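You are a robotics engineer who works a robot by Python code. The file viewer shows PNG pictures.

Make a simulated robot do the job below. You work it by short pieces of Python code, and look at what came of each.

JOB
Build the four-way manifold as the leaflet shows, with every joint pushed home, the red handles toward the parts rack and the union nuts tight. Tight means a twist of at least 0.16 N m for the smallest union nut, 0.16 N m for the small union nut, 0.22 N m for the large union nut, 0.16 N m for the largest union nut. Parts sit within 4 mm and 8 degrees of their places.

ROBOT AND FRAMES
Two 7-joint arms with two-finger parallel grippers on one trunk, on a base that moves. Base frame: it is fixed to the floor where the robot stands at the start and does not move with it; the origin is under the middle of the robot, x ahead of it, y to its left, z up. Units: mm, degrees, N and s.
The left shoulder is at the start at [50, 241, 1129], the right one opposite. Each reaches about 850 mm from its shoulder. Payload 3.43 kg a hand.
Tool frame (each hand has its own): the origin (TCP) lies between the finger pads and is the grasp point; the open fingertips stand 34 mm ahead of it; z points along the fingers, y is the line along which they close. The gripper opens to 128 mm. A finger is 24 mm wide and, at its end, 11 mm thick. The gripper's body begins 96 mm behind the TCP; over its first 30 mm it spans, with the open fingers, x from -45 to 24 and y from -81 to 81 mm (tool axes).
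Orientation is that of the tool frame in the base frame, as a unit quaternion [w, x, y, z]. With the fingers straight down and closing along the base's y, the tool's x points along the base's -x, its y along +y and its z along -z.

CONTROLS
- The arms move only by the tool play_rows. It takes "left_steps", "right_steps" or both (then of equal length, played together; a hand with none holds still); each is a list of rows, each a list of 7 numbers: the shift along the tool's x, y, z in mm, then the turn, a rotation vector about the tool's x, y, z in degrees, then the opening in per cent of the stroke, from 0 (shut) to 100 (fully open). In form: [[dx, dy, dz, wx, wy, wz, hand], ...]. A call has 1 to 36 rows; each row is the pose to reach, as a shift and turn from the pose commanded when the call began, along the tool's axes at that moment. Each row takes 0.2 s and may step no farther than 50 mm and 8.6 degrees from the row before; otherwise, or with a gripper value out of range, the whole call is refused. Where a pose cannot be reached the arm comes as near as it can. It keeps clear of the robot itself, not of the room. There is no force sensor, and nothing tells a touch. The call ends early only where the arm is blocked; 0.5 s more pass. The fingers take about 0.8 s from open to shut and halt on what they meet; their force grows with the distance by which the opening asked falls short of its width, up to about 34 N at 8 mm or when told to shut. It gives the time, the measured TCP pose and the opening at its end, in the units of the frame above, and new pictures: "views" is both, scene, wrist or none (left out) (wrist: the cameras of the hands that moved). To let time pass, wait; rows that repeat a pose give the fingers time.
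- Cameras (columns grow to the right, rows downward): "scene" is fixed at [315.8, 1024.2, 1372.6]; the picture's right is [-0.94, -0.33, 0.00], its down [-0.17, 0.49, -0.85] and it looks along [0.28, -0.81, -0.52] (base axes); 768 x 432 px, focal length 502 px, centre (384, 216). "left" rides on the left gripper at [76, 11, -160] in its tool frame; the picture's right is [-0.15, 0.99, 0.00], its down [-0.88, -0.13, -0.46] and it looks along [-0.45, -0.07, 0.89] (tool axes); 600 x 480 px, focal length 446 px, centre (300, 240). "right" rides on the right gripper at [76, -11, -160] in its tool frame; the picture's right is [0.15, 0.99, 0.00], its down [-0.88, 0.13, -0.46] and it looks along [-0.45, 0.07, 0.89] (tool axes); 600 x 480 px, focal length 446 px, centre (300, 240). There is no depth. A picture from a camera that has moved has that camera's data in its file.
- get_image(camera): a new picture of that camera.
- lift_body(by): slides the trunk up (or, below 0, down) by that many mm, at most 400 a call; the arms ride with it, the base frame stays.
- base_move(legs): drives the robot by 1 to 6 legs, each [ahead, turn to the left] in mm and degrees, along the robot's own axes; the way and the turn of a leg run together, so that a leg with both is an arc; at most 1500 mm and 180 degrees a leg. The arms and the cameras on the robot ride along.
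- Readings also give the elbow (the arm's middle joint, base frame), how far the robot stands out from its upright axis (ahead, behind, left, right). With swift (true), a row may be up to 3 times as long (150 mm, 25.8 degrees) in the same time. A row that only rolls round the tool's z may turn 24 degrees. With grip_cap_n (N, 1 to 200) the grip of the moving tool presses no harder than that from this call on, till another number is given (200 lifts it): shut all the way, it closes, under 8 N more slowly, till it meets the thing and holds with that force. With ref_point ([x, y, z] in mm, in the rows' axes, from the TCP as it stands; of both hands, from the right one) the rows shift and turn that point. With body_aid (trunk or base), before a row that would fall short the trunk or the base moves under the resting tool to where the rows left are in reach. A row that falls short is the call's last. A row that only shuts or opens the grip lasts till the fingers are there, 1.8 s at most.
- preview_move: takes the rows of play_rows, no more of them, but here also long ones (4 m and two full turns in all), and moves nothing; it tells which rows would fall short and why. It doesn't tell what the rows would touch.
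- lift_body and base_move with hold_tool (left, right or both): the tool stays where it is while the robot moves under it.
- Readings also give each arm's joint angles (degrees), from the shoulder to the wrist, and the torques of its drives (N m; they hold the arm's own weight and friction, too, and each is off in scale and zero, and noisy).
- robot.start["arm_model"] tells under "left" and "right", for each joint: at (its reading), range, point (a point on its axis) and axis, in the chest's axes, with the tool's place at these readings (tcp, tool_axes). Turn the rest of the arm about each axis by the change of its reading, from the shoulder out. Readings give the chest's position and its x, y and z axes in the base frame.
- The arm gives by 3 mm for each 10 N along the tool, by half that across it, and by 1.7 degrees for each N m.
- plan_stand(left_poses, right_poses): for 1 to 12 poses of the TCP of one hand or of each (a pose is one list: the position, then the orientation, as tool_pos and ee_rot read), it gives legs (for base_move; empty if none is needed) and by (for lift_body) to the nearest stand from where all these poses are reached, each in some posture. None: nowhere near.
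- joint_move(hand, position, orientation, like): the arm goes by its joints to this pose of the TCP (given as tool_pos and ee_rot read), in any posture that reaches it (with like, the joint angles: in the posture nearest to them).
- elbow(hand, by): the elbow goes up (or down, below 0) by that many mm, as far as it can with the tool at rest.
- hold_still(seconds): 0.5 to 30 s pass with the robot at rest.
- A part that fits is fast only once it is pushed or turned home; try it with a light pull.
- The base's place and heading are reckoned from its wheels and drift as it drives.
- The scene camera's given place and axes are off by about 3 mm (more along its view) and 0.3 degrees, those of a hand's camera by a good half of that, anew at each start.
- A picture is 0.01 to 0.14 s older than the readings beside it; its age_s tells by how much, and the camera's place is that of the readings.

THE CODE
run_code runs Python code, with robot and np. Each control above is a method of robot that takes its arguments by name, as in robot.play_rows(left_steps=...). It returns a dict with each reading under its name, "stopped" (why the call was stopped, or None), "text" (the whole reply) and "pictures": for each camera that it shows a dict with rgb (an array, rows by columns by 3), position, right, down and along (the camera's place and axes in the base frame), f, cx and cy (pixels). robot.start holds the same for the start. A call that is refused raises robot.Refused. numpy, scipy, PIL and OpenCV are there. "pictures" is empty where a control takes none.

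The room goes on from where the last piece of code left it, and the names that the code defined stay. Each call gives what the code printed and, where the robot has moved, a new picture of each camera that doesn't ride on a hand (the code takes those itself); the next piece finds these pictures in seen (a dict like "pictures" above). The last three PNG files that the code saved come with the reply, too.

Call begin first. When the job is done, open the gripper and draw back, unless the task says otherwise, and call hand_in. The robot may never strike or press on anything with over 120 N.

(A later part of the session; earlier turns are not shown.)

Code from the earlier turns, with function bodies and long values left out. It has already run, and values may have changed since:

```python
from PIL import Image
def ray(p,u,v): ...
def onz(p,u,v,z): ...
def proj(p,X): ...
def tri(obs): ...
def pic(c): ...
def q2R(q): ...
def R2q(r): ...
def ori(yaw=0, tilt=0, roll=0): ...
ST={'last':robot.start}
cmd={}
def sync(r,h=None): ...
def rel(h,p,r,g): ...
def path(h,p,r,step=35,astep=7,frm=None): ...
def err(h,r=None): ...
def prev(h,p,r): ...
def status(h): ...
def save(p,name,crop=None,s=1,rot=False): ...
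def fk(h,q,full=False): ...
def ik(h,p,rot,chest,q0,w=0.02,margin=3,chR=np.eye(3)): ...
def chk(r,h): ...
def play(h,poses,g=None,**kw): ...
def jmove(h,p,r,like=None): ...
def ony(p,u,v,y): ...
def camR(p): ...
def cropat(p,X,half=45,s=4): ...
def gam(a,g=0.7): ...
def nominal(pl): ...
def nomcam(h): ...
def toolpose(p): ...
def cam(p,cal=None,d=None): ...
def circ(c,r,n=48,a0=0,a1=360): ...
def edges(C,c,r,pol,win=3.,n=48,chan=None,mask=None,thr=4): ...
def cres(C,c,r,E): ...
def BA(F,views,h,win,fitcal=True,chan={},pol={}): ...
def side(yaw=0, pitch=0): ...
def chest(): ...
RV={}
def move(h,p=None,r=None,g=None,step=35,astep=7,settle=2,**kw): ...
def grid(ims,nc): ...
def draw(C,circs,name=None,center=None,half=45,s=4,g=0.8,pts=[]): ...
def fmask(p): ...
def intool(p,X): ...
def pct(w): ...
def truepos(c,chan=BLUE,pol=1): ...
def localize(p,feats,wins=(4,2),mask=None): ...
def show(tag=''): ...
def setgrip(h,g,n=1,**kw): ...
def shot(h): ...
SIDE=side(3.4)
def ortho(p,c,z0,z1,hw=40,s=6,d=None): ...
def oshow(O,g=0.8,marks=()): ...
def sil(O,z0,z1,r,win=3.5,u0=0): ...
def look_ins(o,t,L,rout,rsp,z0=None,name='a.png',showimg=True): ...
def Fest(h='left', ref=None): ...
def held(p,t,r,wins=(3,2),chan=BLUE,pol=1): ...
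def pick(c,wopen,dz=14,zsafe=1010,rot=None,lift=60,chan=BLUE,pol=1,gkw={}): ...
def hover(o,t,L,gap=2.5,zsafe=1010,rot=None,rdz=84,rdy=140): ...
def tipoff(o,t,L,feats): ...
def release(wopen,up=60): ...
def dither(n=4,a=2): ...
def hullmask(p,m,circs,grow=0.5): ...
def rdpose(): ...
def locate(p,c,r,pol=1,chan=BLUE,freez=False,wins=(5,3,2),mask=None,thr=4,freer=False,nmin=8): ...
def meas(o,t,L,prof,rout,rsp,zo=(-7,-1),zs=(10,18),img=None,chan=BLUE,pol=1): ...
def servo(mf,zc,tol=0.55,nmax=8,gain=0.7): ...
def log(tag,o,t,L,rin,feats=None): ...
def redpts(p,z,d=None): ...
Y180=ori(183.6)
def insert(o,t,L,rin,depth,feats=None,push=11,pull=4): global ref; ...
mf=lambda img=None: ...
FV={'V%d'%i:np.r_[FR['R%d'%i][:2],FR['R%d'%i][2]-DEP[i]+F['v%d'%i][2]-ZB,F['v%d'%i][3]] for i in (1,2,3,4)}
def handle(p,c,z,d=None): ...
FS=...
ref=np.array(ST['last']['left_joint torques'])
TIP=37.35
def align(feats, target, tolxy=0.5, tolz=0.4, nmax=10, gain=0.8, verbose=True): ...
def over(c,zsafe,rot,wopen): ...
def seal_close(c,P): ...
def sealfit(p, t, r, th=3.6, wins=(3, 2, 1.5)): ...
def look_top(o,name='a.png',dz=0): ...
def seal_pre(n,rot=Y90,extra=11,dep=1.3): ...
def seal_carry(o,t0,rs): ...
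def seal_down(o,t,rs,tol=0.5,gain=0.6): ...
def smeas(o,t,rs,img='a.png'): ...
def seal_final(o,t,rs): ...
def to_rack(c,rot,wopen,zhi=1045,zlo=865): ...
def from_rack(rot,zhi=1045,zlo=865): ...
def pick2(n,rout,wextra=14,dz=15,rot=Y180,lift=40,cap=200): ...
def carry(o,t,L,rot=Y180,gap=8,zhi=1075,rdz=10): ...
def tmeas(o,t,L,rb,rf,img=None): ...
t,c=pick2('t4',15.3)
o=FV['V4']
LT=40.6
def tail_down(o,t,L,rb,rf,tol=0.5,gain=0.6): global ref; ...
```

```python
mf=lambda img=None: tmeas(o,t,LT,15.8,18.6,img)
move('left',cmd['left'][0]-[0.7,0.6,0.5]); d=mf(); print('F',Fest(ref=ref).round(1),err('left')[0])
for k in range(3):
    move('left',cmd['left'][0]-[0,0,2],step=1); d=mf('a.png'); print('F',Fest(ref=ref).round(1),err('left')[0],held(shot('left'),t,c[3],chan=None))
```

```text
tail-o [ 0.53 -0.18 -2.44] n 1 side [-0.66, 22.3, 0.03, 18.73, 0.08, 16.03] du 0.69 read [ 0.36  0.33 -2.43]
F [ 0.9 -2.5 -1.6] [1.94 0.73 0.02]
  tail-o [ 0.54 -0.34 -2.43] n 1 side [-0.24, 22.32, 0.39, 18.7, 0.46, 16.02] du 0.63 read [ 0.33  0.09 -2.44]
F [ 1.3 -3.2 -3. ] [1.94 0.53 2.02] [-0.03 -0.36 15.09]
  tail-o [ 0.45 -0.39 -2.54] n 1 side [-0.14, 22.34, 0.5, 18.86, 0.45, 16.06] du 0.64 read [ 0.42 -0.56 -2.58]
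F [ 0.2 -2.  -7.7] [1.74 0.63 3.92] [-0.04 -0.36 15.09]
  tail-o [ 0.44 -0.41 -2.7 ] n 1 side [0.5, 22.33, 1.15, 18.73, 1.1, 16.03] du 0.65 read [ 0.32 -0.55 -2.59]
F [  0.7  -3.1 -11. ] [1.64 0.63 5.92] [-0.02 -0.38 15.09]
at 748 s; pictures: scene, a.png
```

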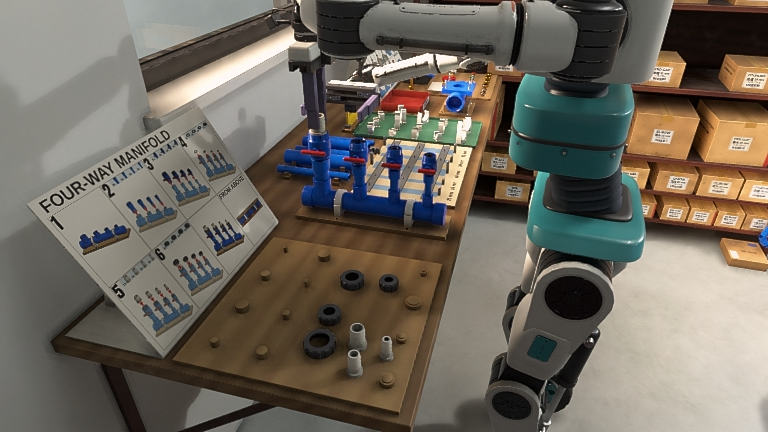

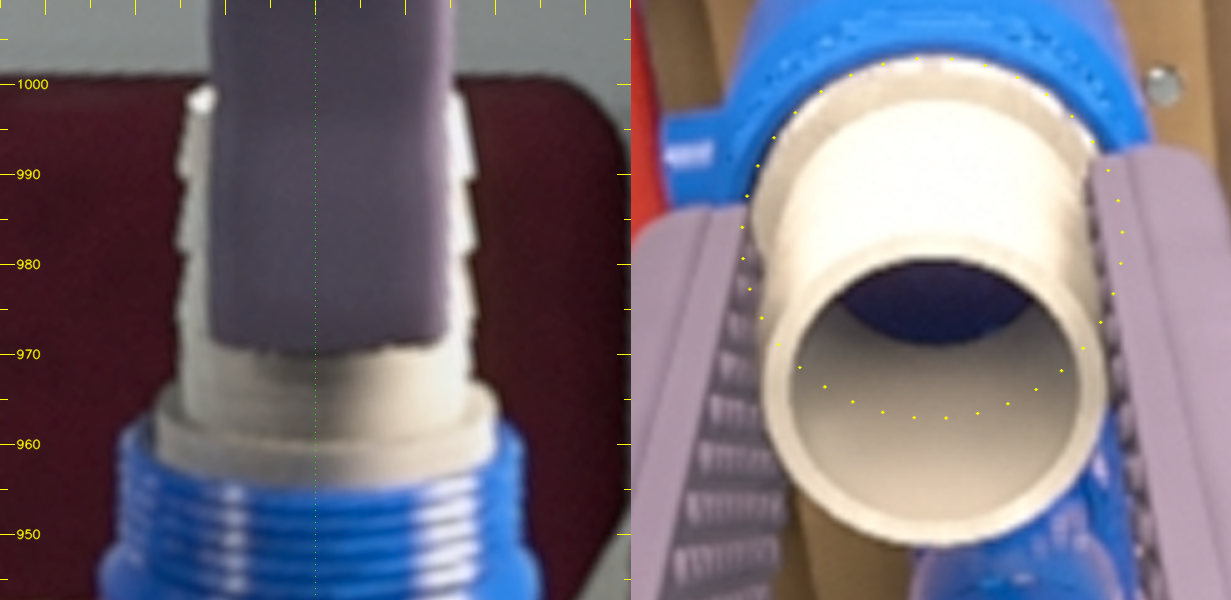

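```python
move('left',cmd['left'][0]-[0,0,4],step=1); d=mf(); print('F',Fest(ref=ref).round(1),err('left')[0])
e=err('left')[0]; move('left',cmd['left'][0]+[0,0,e[2]+1.5],step=1.5); d=mf('a.png'); print('F',Fest(ref=ref).round(1),err('left')[0])
```

```text
tail-o [ 0.61 -0.67 -2.29] n 1 side [0.01, 22.32, 0.59, 18.7, 0.53, 16.05] du 0.58 read [ 0.99  0.04 -2.46]
F [  0.4  -3.4 -16.4] [2.44 1.53 9.62]
  tail-o [ 0.28 -0.56 -1.17] n 1 side [-1.42, 22.36, -0.9, 18.94, -0.92, 16.07] du 0.52 read [ 0.62 -0.74 -1.75]
F [ 0.3 -0.3  0.6] [ 2.34  0.83 -1.4 ]
at 751 s; pictures: scene, a.png
```

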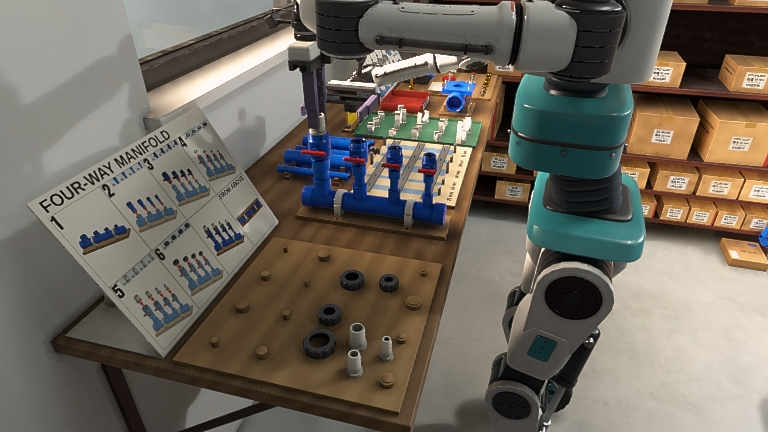

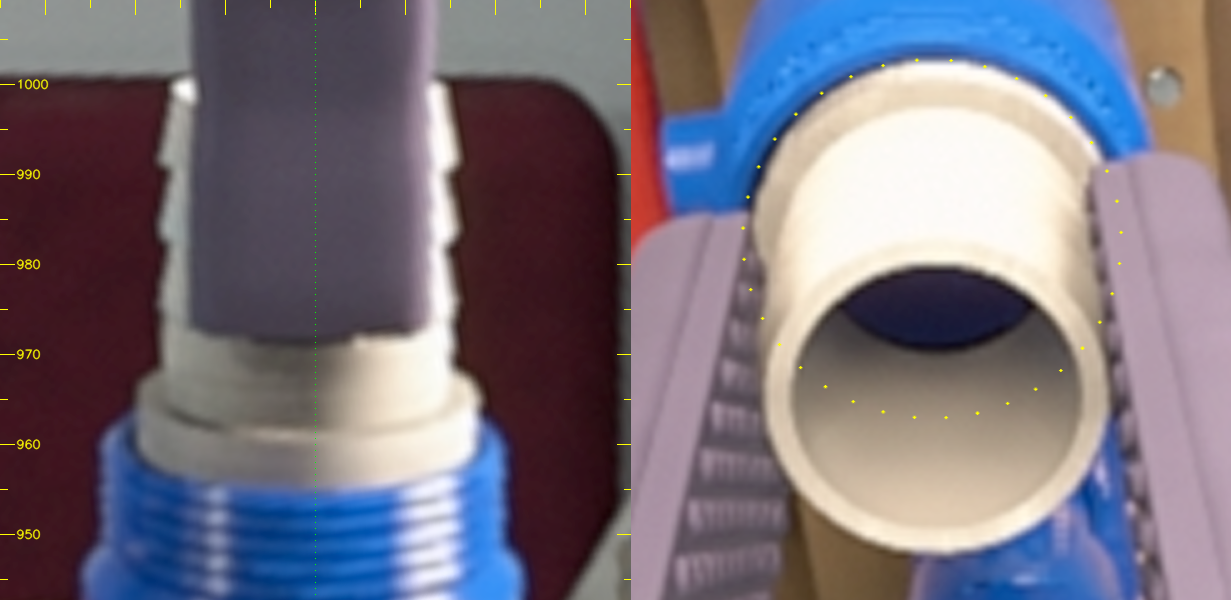

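```python
move('left',cmd['left'][0]+[-0.4,0.4,-2.5],step=1); d=mf(); print('F',Fest(ref=ref).round(1),err('left')[0])
def tail_release(o,rb):
    setgrip('left',pct(2*rb+12),n=3)
    move('left',cmd['left'][0]+[0,0,35],step=4)
    return look_top(o,dz=18)
pl,pr=tail_release(o,15.8)
```

```text
tail-o [-0.06  0.36 -2.27] n 1 side [-1.1, 22.34, -0.73, 18.79, -0.73, 16.04] du 0.37 read [-1.08  0.57 -1.94]
F [-0.5 -1.6 -3.9] [1.04 0.93 1.6 ]
at 756 s; pictures: scene, a.png
```

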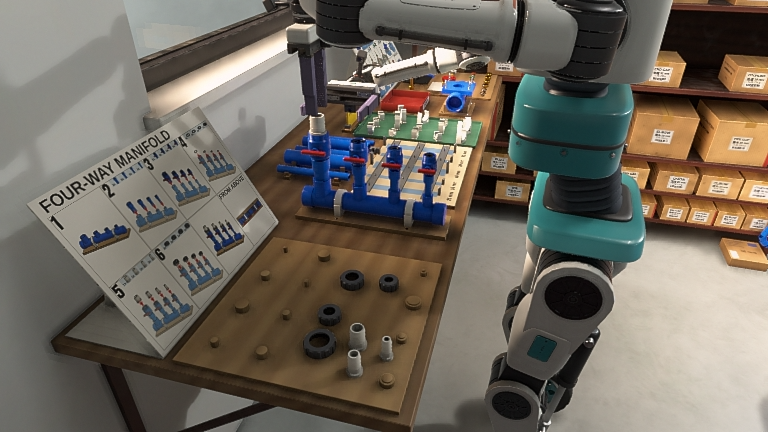

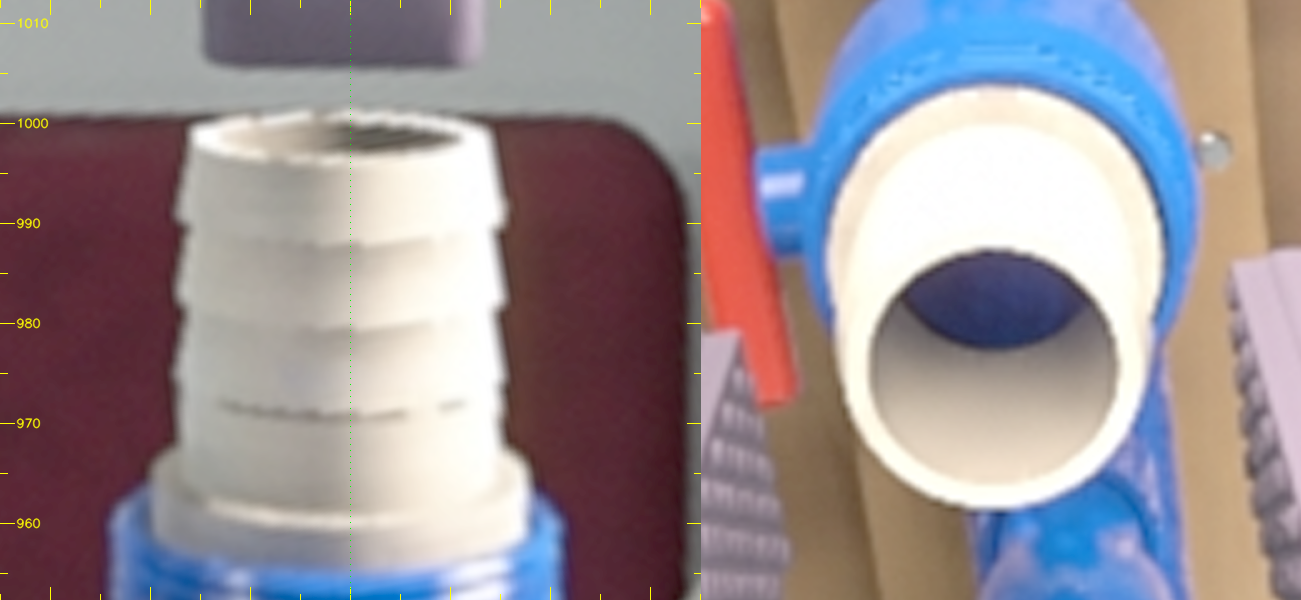

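```python
to_rack.__defaults__=(1068,865)
def tail_finish(o,t,rb,rf):
    mf=lambda img=None: tmeas(o,t,LT,rb,rf,img)
    d=mf()
    for k in range(4):
        if d[2]<-1.0: break
        print('on rim?'); move('left',cmd['left'][0]+[-d[0]*.8,-d[1]*.8,err('left')[0][2]+1.5]); d=mf(); move('left',cmd['left'][0]-[d[0]*.6,d[1]*.6,d[2]+3],step=1); d=mf()
    if d[2]>-1.0: raise RuntimeError('tail not in')
    move('left',cmd['left'][0]-[d[0]*.5,d[1]*.5,4],step=1); d=mf('b.png'); print('F',Fest(ref=ref).round(1),err('left')[0])
    if d[2]>-1.6: raise RuntimeError('tail not down')
    move('left',cmd['left'][0]+[0,0,max(0,err('left')[0][2]-1.2)],step=1.5)
    return tail_release(o,rb)
t,c=pick2('t3',12)
o=FV['V3']; tg=carry(o,t,LT); d=tail_down(o,t,LT,12.3,15.1)
```

```text
align [-1.15  0.3  -0.22] 5
  align [-0.34  0.63  0.93] 4
  align [-0.07 -0.45 -0.13] 4
closed 22.6 [ 0.06 -0.45 14.72] 4
lifted 22.6 [ 0.13 -0.44 14.72]
  tail-o [1.03 0.53 8.43] n 1 side [-1.3, 18.79, -0.01, 15.37, -0.02, 12.48] du 1.29 read [1.47 0.41 7.62]
  tail-o [0.15 0.13 3.36] n 2 side [-1.32, 18.77, -1.05, 15.34, -1.07, 12.49] du 0.27 read [0.09 1.11 2.27]
  tail-o [ 0.47 -0.17 -1.86] n 1 side [-0.73, 18.75, -0.1, 15.28, -0.0, 12.53] du 0.63 read [-0.07 -0.47 -2.27]
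F [ 1.6 -1.2 -5.1] [1.47 0.91 0.96]
at 785 s; pictures: scene, b.png, a.png
```

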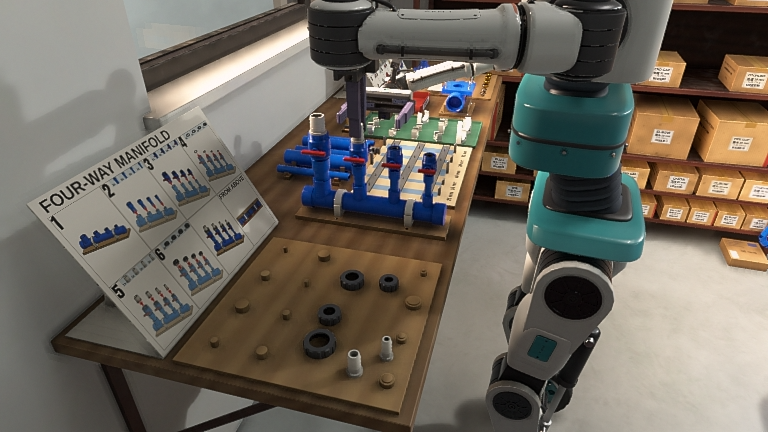

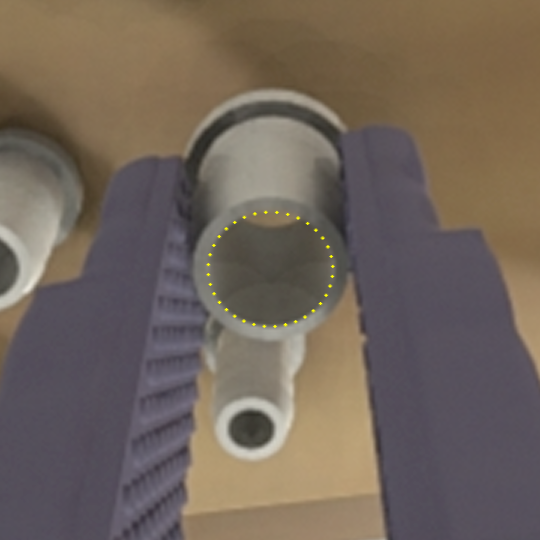

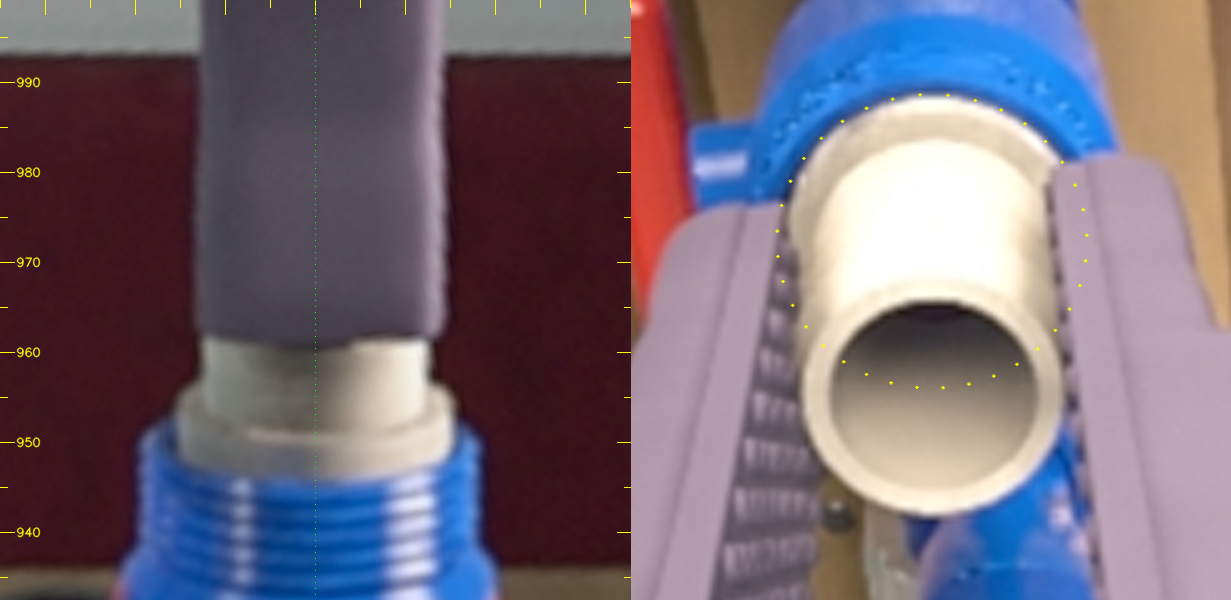

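```python
tail_finish(o,t,12.4,15.2); Image.open('a.png').save('c.png')
FVall=dict(FV); FV.pop('V4'); FV.pop('V3')
t,c=pick2('t2',9.5)
o=FV['V2']; tg=carry(o,t,LT); d=tail_down(o,t,LT,9.9,12.7)
```

```text
tail-o [ 0.47 -0.17 -1.86] n 1 side [-0.73, 18.75, -0.1, 15.28, -0.01, 12.53] du 0.63 read [-0.07 -0.47 -2.27]
  tail-o [ 0.3  -0.3  -1.92] n 1 side [-1.16, 18.83, -0.55, 15.26, -0.56, 12.54] du 0.61 read [-0.06  0.02 -2.52]
F [  0.8  -1.  -12.8] [1.36 0.92 4.76]
  align [-0.81 -1.21  0.67] 2
  align [-0.76  0.16 -0.01] 2
  align [-0.26  0.41 -0.1 ] 2
closed 18.3 [ 0.16 -0.55 14.99] 1
lifted 18.3 [ 0.17 -0.46 14.99]
  tail-o [ 1.56 -0.41  8.23] n 1 side [-0.24, 16.21, 1.48, 12.86, 1.46, 9.99] du 1.72 read [ 1.1  -0.79  8.06]
  tail-o [ 1.02 -2.6   2.36] n 1 side [-0.59, 16.22, -0.13, 12.86, -0.11, 9.96] du 0.46 read [ 0.95 -1.02  2.45]
  tail-o [-0.1   0.98  3.76] n 1 side [-0.56, 16.23, -0.7, 12.84, -0.63, 9.94] du -0.14 read [-0.24  1.    3.5 ]
  tail-o [-0.39  2.1   1.4 ] n 1 side [-0.33, 16.2, -0.16, 12.8, -0.16, 9.89] du 0.17 read [-0.18  1.94  0.99]
  tail-o [ 0.83 -0.01  1.65] n 1 side [-0.37, 16.22, 0.37, 12.88, 0.39, 9.96] du 0.74 read [ 1.21 -0.31  1.14]
  tail-o [-0.64 -0.28  2.72] n 2 side [0.02, 16.21, -0.31, 12.86, -0.29, 9.97] du -0.33 read [-0.35 -0.13  2.58]
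  tail-o [-0.4  -0.1  -2.45] n 1 side [-0.2, 16.21, -0.41, 12.69, -0.35, 9.97] du -0.21 read [-0.62  0.14 -2.79]
F [-0.5  1.7  0.7] [ 1.41  0.35 -0.51]
at 824 s; pictures: scene, c.png, b.png, a.png
```

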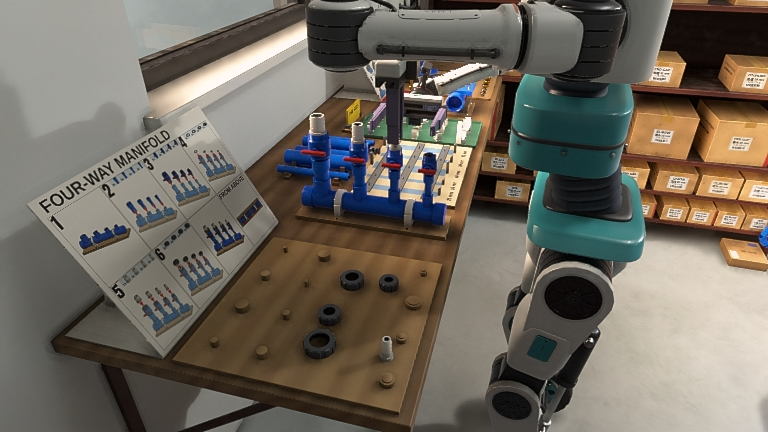

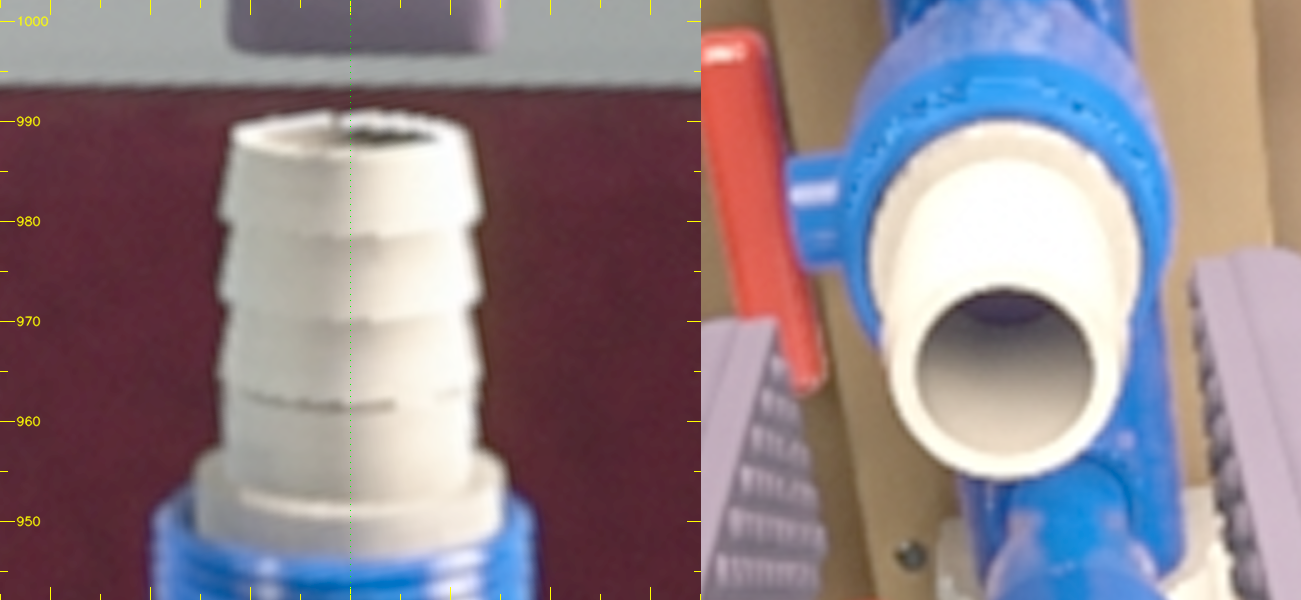

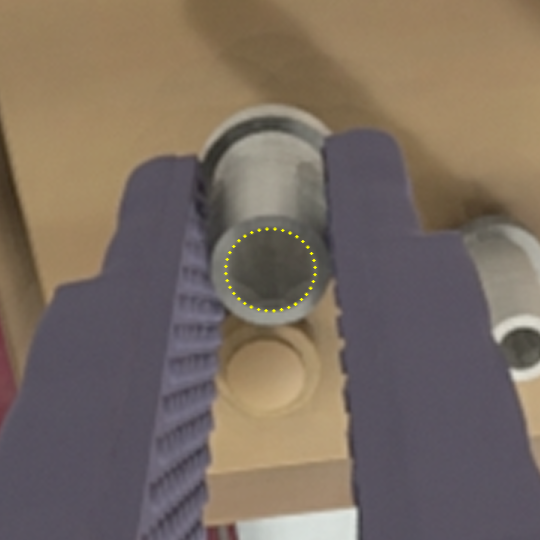

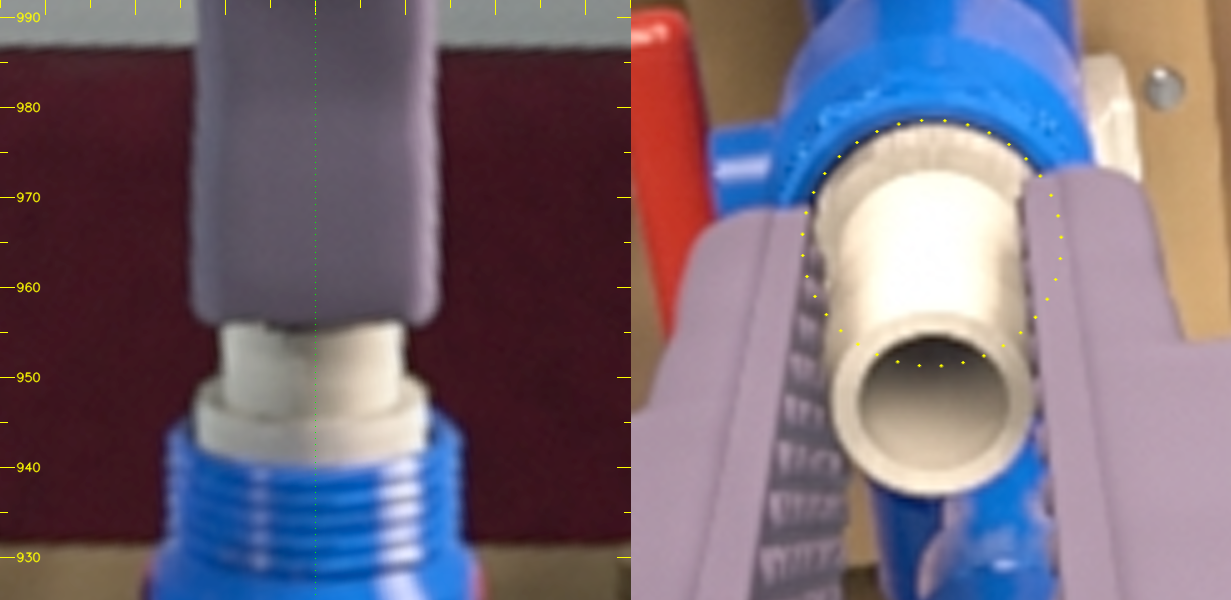

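```python
tail_finish(o,t,9.95,12.7); Image.open('a.png').save('c.png')
FV.pop('V2')
t,c=pick2('t1',7.5)
o=FV['V1']; tg=carry(o,t,LT); d=tail_down(o,t,LT,7.9,10.7)
```

```text
tail-o [-0.4  -0.08 -2.45] n 1 side [-0.21, 16.2, -0.4, 12.69, -0.36, 9.97] du -0.19 read [-0.62  0.14 -2.79]
  tail-o [-0.15 -0.24 -2.24] n 1 side [-0.21, 16.24, -0.43, 12.74, -0.43, 9.97] du -0.22 read [-0.07 -0.12 -2.73]
F [-0.1  1.7 -6.2] [1.19 0.11 3.29]
  align [-0.36  0.62  0.18] 1
  align [-1.83 -1.61 -0.29] 1
  align [-0.08  0.75  0.56] 1
  align [-0.03  0.52  0.57] 1
closed 14.1 [-0.24 -0.43 15.03] 0
lifted 14.1 [-0.49 -1.06 15.03]
  tail-o [ 1.01 -0.45  6.09] n 0 side [-0.79, 14.22, 0.65, 10.88, 0.61, 8.0] du 1.44 read [ 1.01 -0.45  6.09]
  tail-o [-0.42  0.38  3.51] n 0 side [-0.53, 14.22, -0.39, 10.86, -0.34, 8.0] du 0.14 read [-0.42  0.38  3.51]
  tail-o [-0.28  0.32  3.61] n 0 side [-0.62, 14.21, -0.38, 10.82, -0.37, 7.98] du 0.24 read [-0.28  0.32  3.61]
  tail-o [0.7  0.66 3.12] n 0 side [-0.65, 14.21, 0.7, 10.9, 0.69, 8.0] du 1.35 read [0.7  0.66 3.12]
  tail-o [ 0.17 -1.08  2.5 ] n 0 side [-0.66, 14.21, -0.0, 10.91, -0.05, 8.03] du 0.66 read [ 0.17 -1.08  2.5 ]
  tail-o [-1.35  0.57  2.88] n 0 side [-0.48, 14.21, -0.19, 10.85, -0.17, 7.99] du 0.29 read [-1.35  0.57  2.88]
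  tail-o [-1.2   0.56  2.89] n 0 side [-0.62, 14.22, -0.38, 10.87, -0.35, 7.98] du 0.24 read [-1.2   0.56  2.89]
  tail-o [ 0.97 -1.    0.33] n 0 side [-0.65, 14.21, 0.86, 10.9, 0.83, 8.01] du 1.51 read [ 0.97 -1.    0.33]
  tail-o [-1.18  1.7   3.7 ] n 0 side [-0.66, 14.21, -1.36, 10.86, -1.31, 7.96] du -0.70 read [-1.18  1.7   3.7 ]
  tail-o [ 0.16 -0.19  1.37] n 0 side [-0.7, 14.21, -0.79, 10.88, -0.76, 8.0] du -0.09 read [ 0.16 -0.19  1.37]
  tail-o [ 0.22  0.27 -1.74] n 0 side [-0.73, 14.22, -0.15, 10.74, -0.2, 8.02] du 0.58 read [ 0.22  0.27 -1.74]
F [ 1.2 -2.9 -3.8] [1.83 1.04 0.82]
at 867 s; pictures: scene, c.png, b.png, a.png
```

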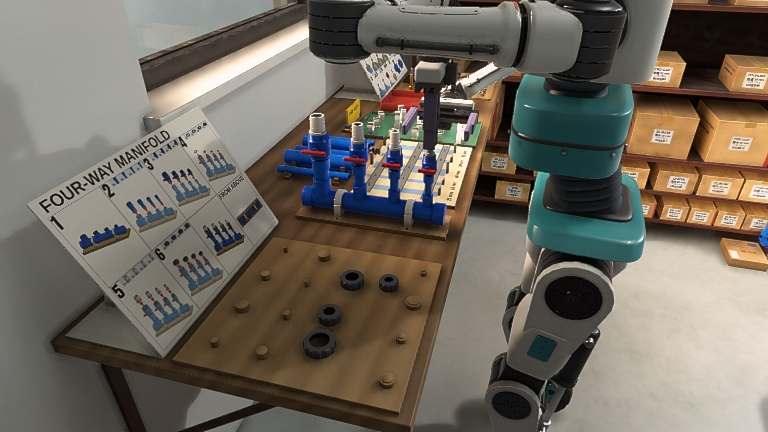

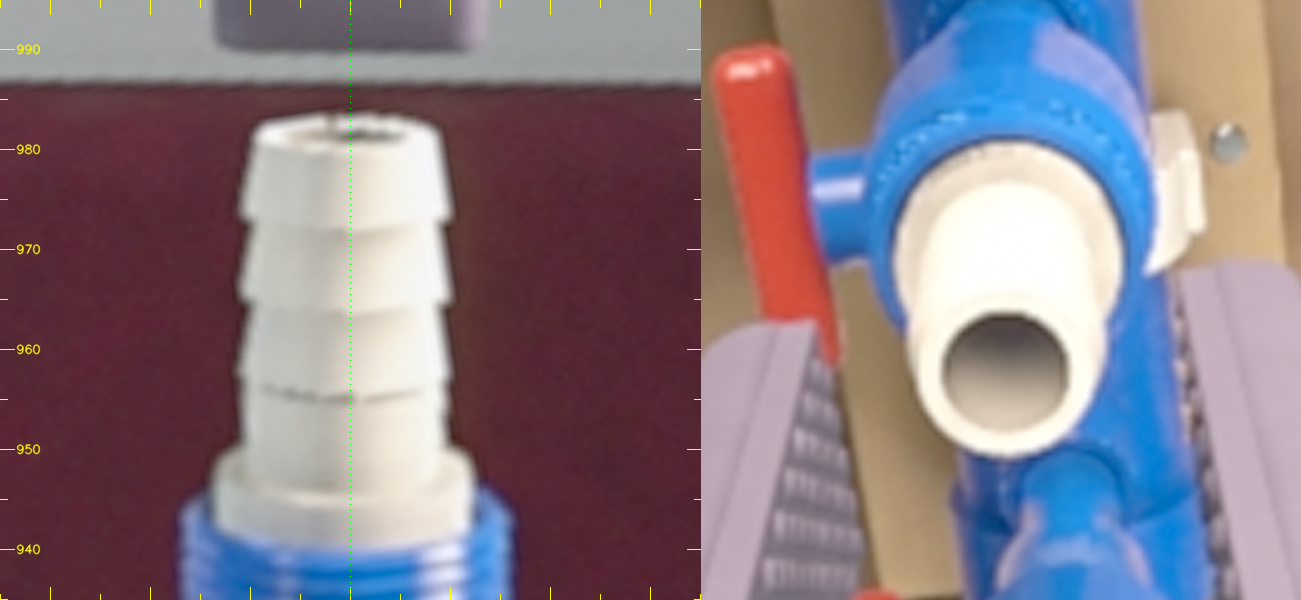

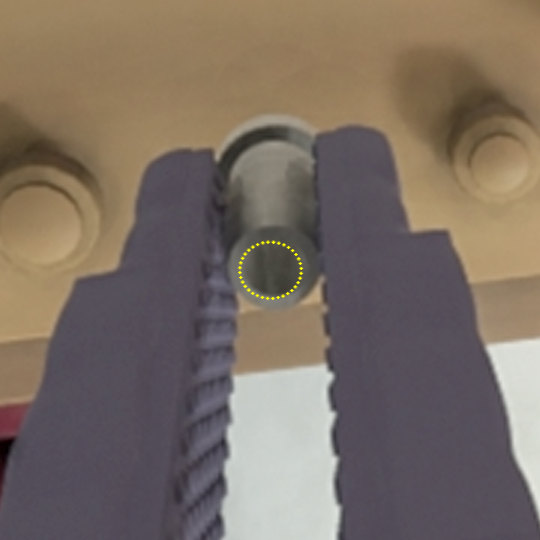

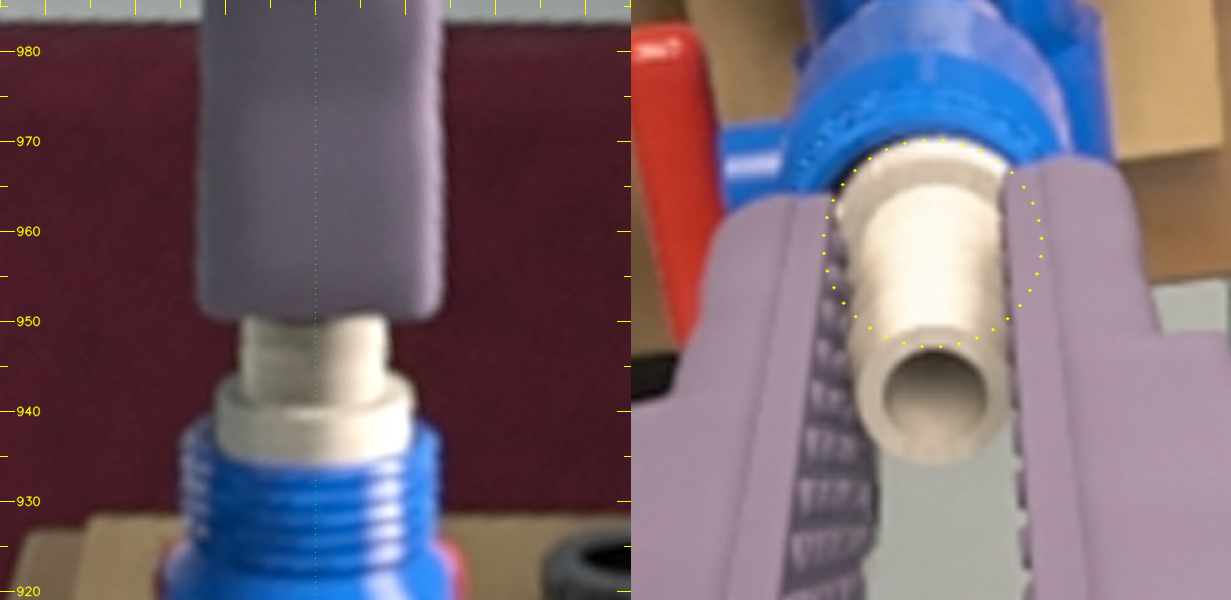

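```python
t=held(shot('left'),np.array([-0.3,-0.45,15.03]),c[3],chan=None); print(t)
mf=lambda img=None: tmeas(o,t,LT,7.9,10.7,img)
move('left',cmd['left'][0]+[-0.5,0.7,1.5]); d=mf(); print('F',Fest(ref=ref).round(1),err('left')[0])
move('left',cmd['left'][0]+[0,0,-4],step=1); d=mf('a.png'); print('F',Fest(ref=ref).round(1),err('left')[0])
```

```text
[-0.27 -0.35 15.03]
  tail-o [-0.81 -0.75 -2.37] n 0 side [-0.62, 14.24, -0.42, 10.69, -0.43, 7.98] du 0.20 read [-0.81 -0.75 -2.37]
F [-0.5 -1.8 -2. ] [ 1.63  0.34 -0.68]
  tail-o [-0.4  -0.36 -3.1 ] n 0 side [-0.95, 14.22, -0.91, 10.59, -0.98, 7.98] du 0.04 read [-0.4  -0.36 -3.1 ]
F [ 0.1 -0.4 -6.9] [1.13 0.84 2.12]
at 869 s; pictures: scene, a.png
```

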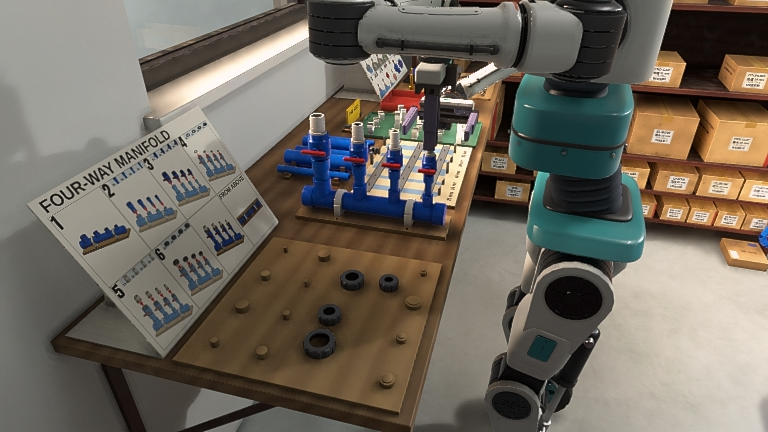

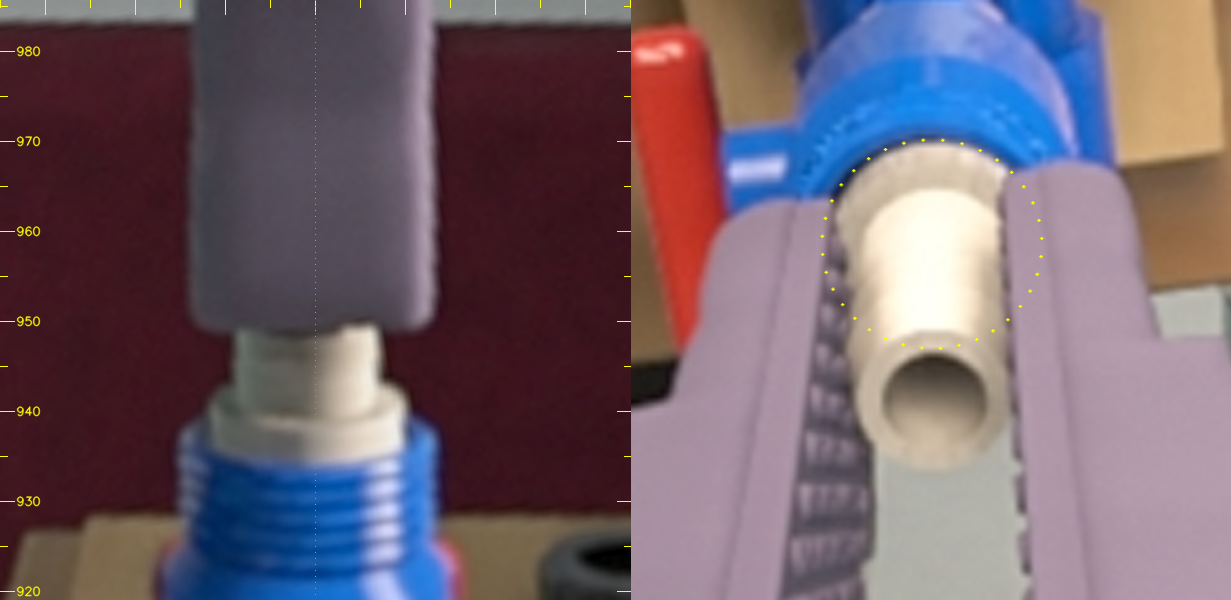

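```python
move('left',cmd['left'][0]+[0,0,-3],step=1); d=mf(); print('F',Fest(ref=ref).round(1),err('left')[0])
move('left',cmd['left'][0]+[0,0,max(0,err('left')[0][2]-1.2)],step=1.5)
tail_release(o,7.9)
move('left',[o[0],o[1],1075])
move('right',[665,-85,1030],SIDE)
WV={}
move('left',[590,105,1075],Y180,g=100); WV['d']=shot('left')
move('left',[590,125,1075],ori(100)); WV['c']=shot('left')
move('left',[735,135,1075],ori(100)); WV['b']=shot('left')
move('left',[750,112,1075],Y180); WV['a']=shot('left')
move('left',[720,105,1075],ori(260)); WV['f']=shot('left')
move('left',[590,90,1075],ori(260)); WV['e']=shot('left'); status('left')
RV['d']=shot('right')
FV=dict(FVall)
FT={'T%d'%i:np.r_[FV['V%d'%i][:2],FV['V%d'%i][2]-2.3+LT,rr] for i,rr in zip((1,2,3,4),(4.39,6.37,8.86,12.33))}
for win in (3,2,1.5): print(BA(FT,list(WV.values()),'left',win,fitcal=False))
for i in (1,2,3,4): print(FT['T%d'%i],FT['T%d'%i][:3]-FV['V%d'%i][:3])
save(RV['d'],'b.png',s=2)
ims=[draw(cam(WV[k],d=WV[k]['d']),[(FT[n][:3],FT[n][3],(255,0,0))],center=FT[n][:3],half=45,s=4,g=1) for k,n in (('c','T1'),('c','T2'),('b','T3'),('b','T4'),('e','T1'),('e','T2'),('f','T3'),('f','T4'))]
Image.fromarray(grid(ims,4)).save('c.png')
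```

```text
tail-o [-0.15 -0.15 -3.35] n 0 side [-1.01, 14.25, -1.11, 10.78, -1.09, 8.03] du -0.10 read [-0.15 -0.15 -3.35]
F [  0.7  -1.5 -17.1] [1.03 0.74 4.92]
left pos [588.9, 90.0, 1074.0] err [-1.1  0.  -1. ] [ 0.15 -0.18  0.02] w 128.1 q [104.6, 20.0, -89.2, 111.5, -75.1, 90.5, 172.6] tq [11.94, 0.72, 6.14, -1.81, 0.19, 0.15, 0.03] elb [584.4, 391.4, 1303.5]
(16, np.float64(0.13661522333108267), array([2.  , 2.  , 2.  , 0.25, 0.25, 0.25, 0.5 ]))
(16, np.float64(0.13531812552015612), array([2.  , 2.  , 2.  , 0.25, 0.25, 0.25, 0.5 ]))
(16, np.float64(0.13531145406910175), array([2.  , 2.  , 2.  , 0.25, 0.25, 0.25, 0.5 ]))
[534.6   94.68 973.44   4.28] [ 0.06 -0.48 37.78]
[609.5   98.85 979.83   6.24] [ 0.06 -0.54 37.98]
[689.76 104.65 987.43   8.74] [ 0.36 -0.58 38.34]
[779.29 110.57 997.88  12.27] [ 0.02 -0.07 38.58]
at 890 s; pictures: scene, a.png, b.png, c.png
```

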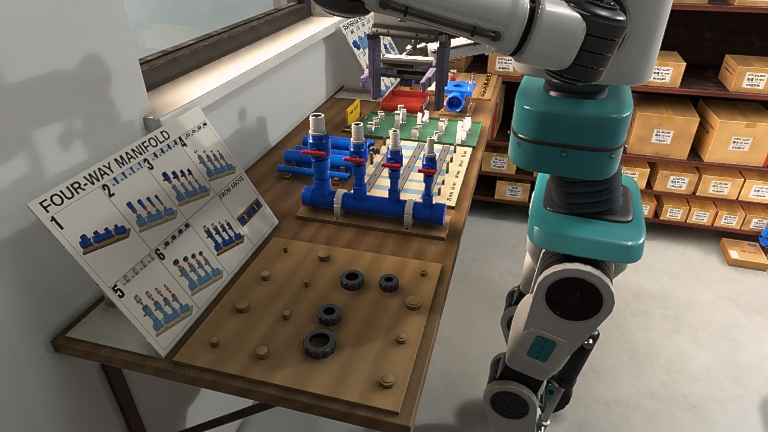

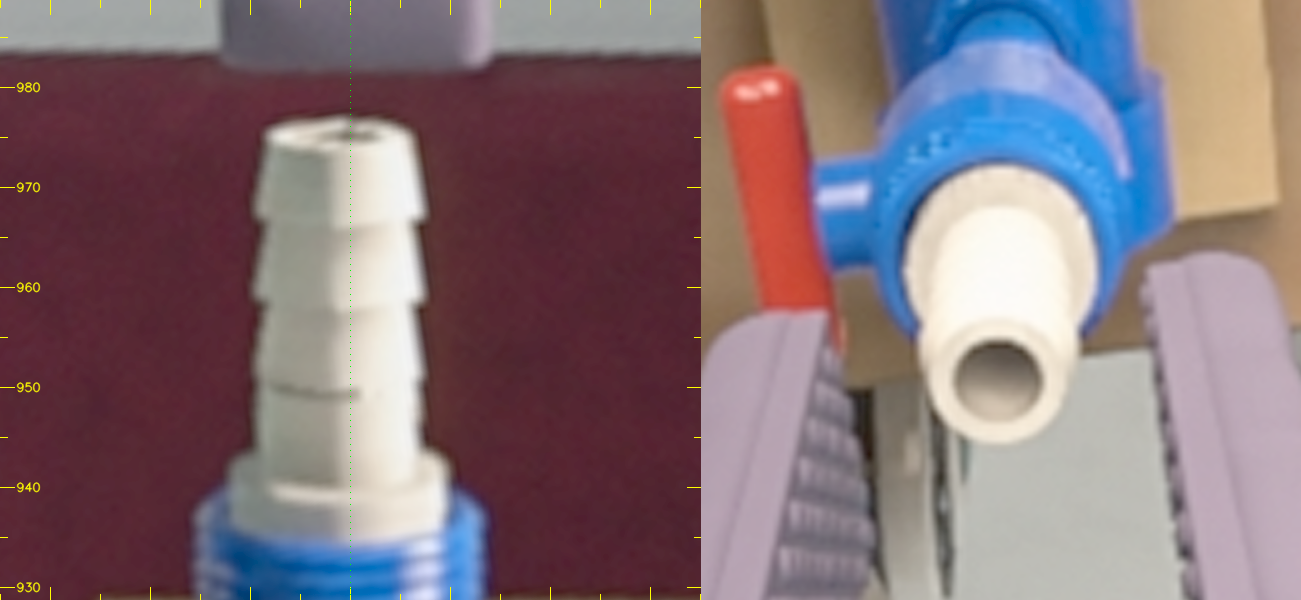

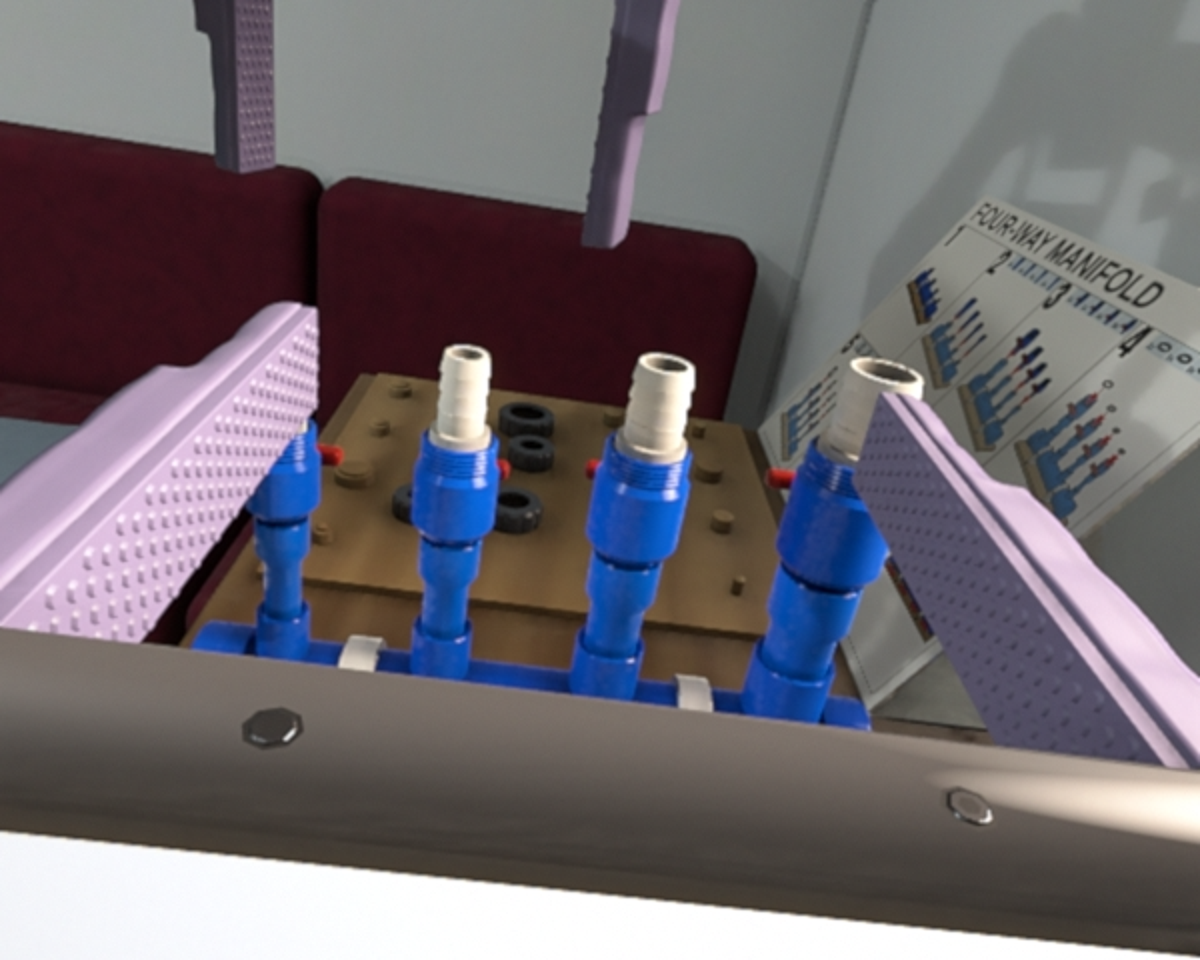

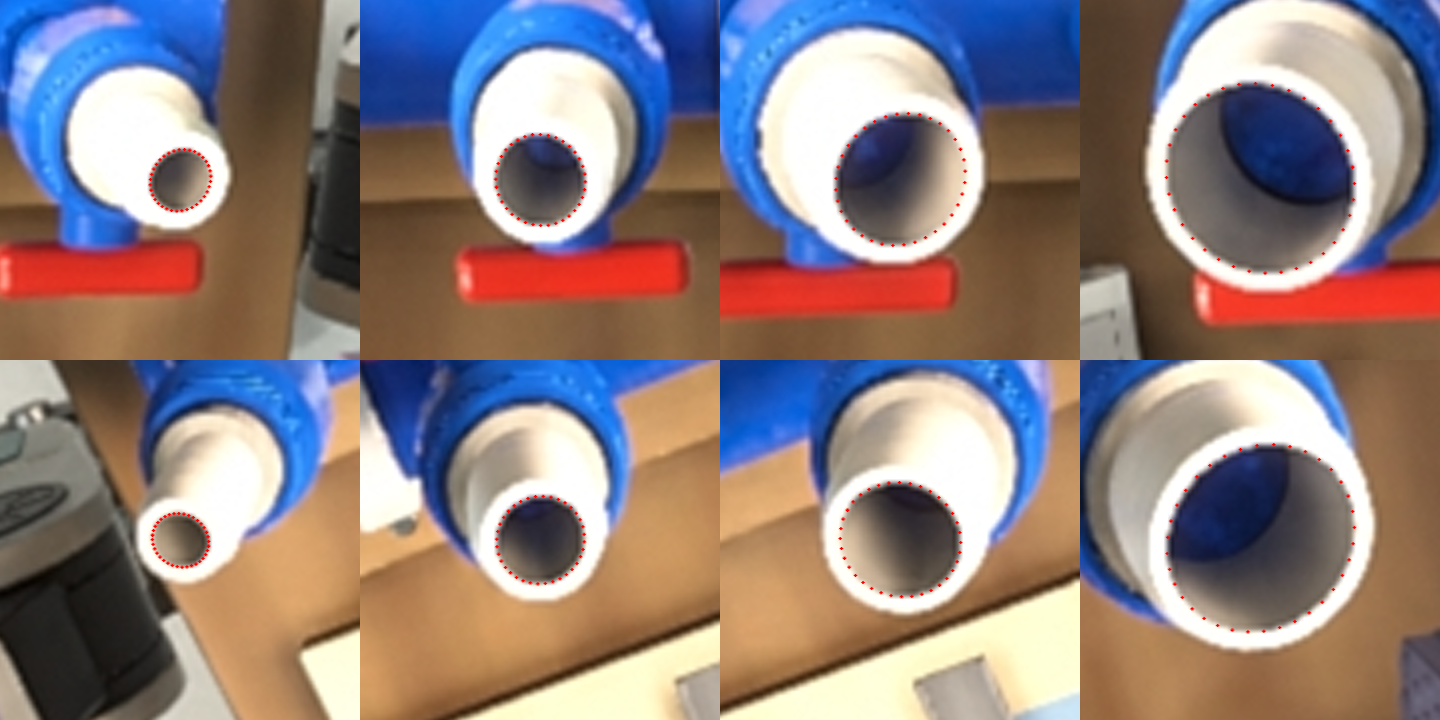

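```python
move('left',[600,110,1075],Y180)
RN={1:18,2:20,3:22.6,4:26.2}
t,c=pick2('n4',RN[4],wextra=14,dz=TIP-14,lift=35)
LN=18.5
o=FT['T4']; tg=carry(o,t,LN,gap=8,zhi=1075,rdz=-25)
def nmeas(i,t,img=None):
    T=FT['T%d'%i]; V=FV['V%d'%i]
    pl=shot('left'); pr=shot('right'); P,Rt=pl['T']; m=fmask(pl)
    ntop=(P+Rt.apply(t))[2]
    if ntop>T[2]-1: hullmask(pl,m,[(t,RN[i]+.5),(t+[0,0,LN],RN[i]+.5)])
    Pl,Rl,n=localize(pl,FT,mask=m); X=Pl+Rl.apply(t); d=X-T[:3]
    O=ortho(pr,T,V[2]-22,V[2]+62,s=7,hw=40)
    a=sil(O,V[2]-30+11,V[2]-30+13,V[3]+5.0,win=2); zb=X[2]+1.5
    b=sil(O,zb-13,zb-5,RN[i],u0=a[0]+d[0],win=2.5); du=b[0]-a[0]+V[0]-T[0]
    print('  nut-T',d,'top-rim %.2f'%(X[2]-V[2]),'n',n,'side',[float(x) for x in a+b],'du %.2f'%du,'read',P+Rt.apply(t)-T[:3])
    if img: Image.fromarray(np.hstack([oshow(O,g=0.7)[:588],draw(cam(pl,d=pl['d']),[(T[:3],T[3],(255,0,0))],center=X,half=98,s=3,g=0.8)])).save(img)
    return d,du
d,du=nmeas(4,t,'a.png'); status('left')
```

```text
align [-0.67 -0.43  0.29] 2
  align [-1.23 -0.63  0.62] 2
  align [-0.34 -0.3  -0.37] 2
closed 51.6 [ 0.52 -0.35 22.39] 1
lifted 51.6 [ 0.51 -0.31 22.39]
  nut-T [ 0.85  0.24 25.92] top-rim 64.50 n 1 side [-1.11, 24.49, 0.49, 25.74] du 1.58 read [ 1.6   0.74 25.68]
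left pos [780.4, 111.1, 1045.9] err [ 1.6   0.87 -0.86] [0.11 0.   0.18] w 51.6 q [94.5, 12.3, -86.9, 67.9, -87.5, 95.5, 60.4] tq [16.38, -0.61, 6.16, -0.58, 0.16, 0.01, 0.08] elb [599.8, 349.5, 1254.1]
at 919 s; pictures: scene, b.png, a.png
```

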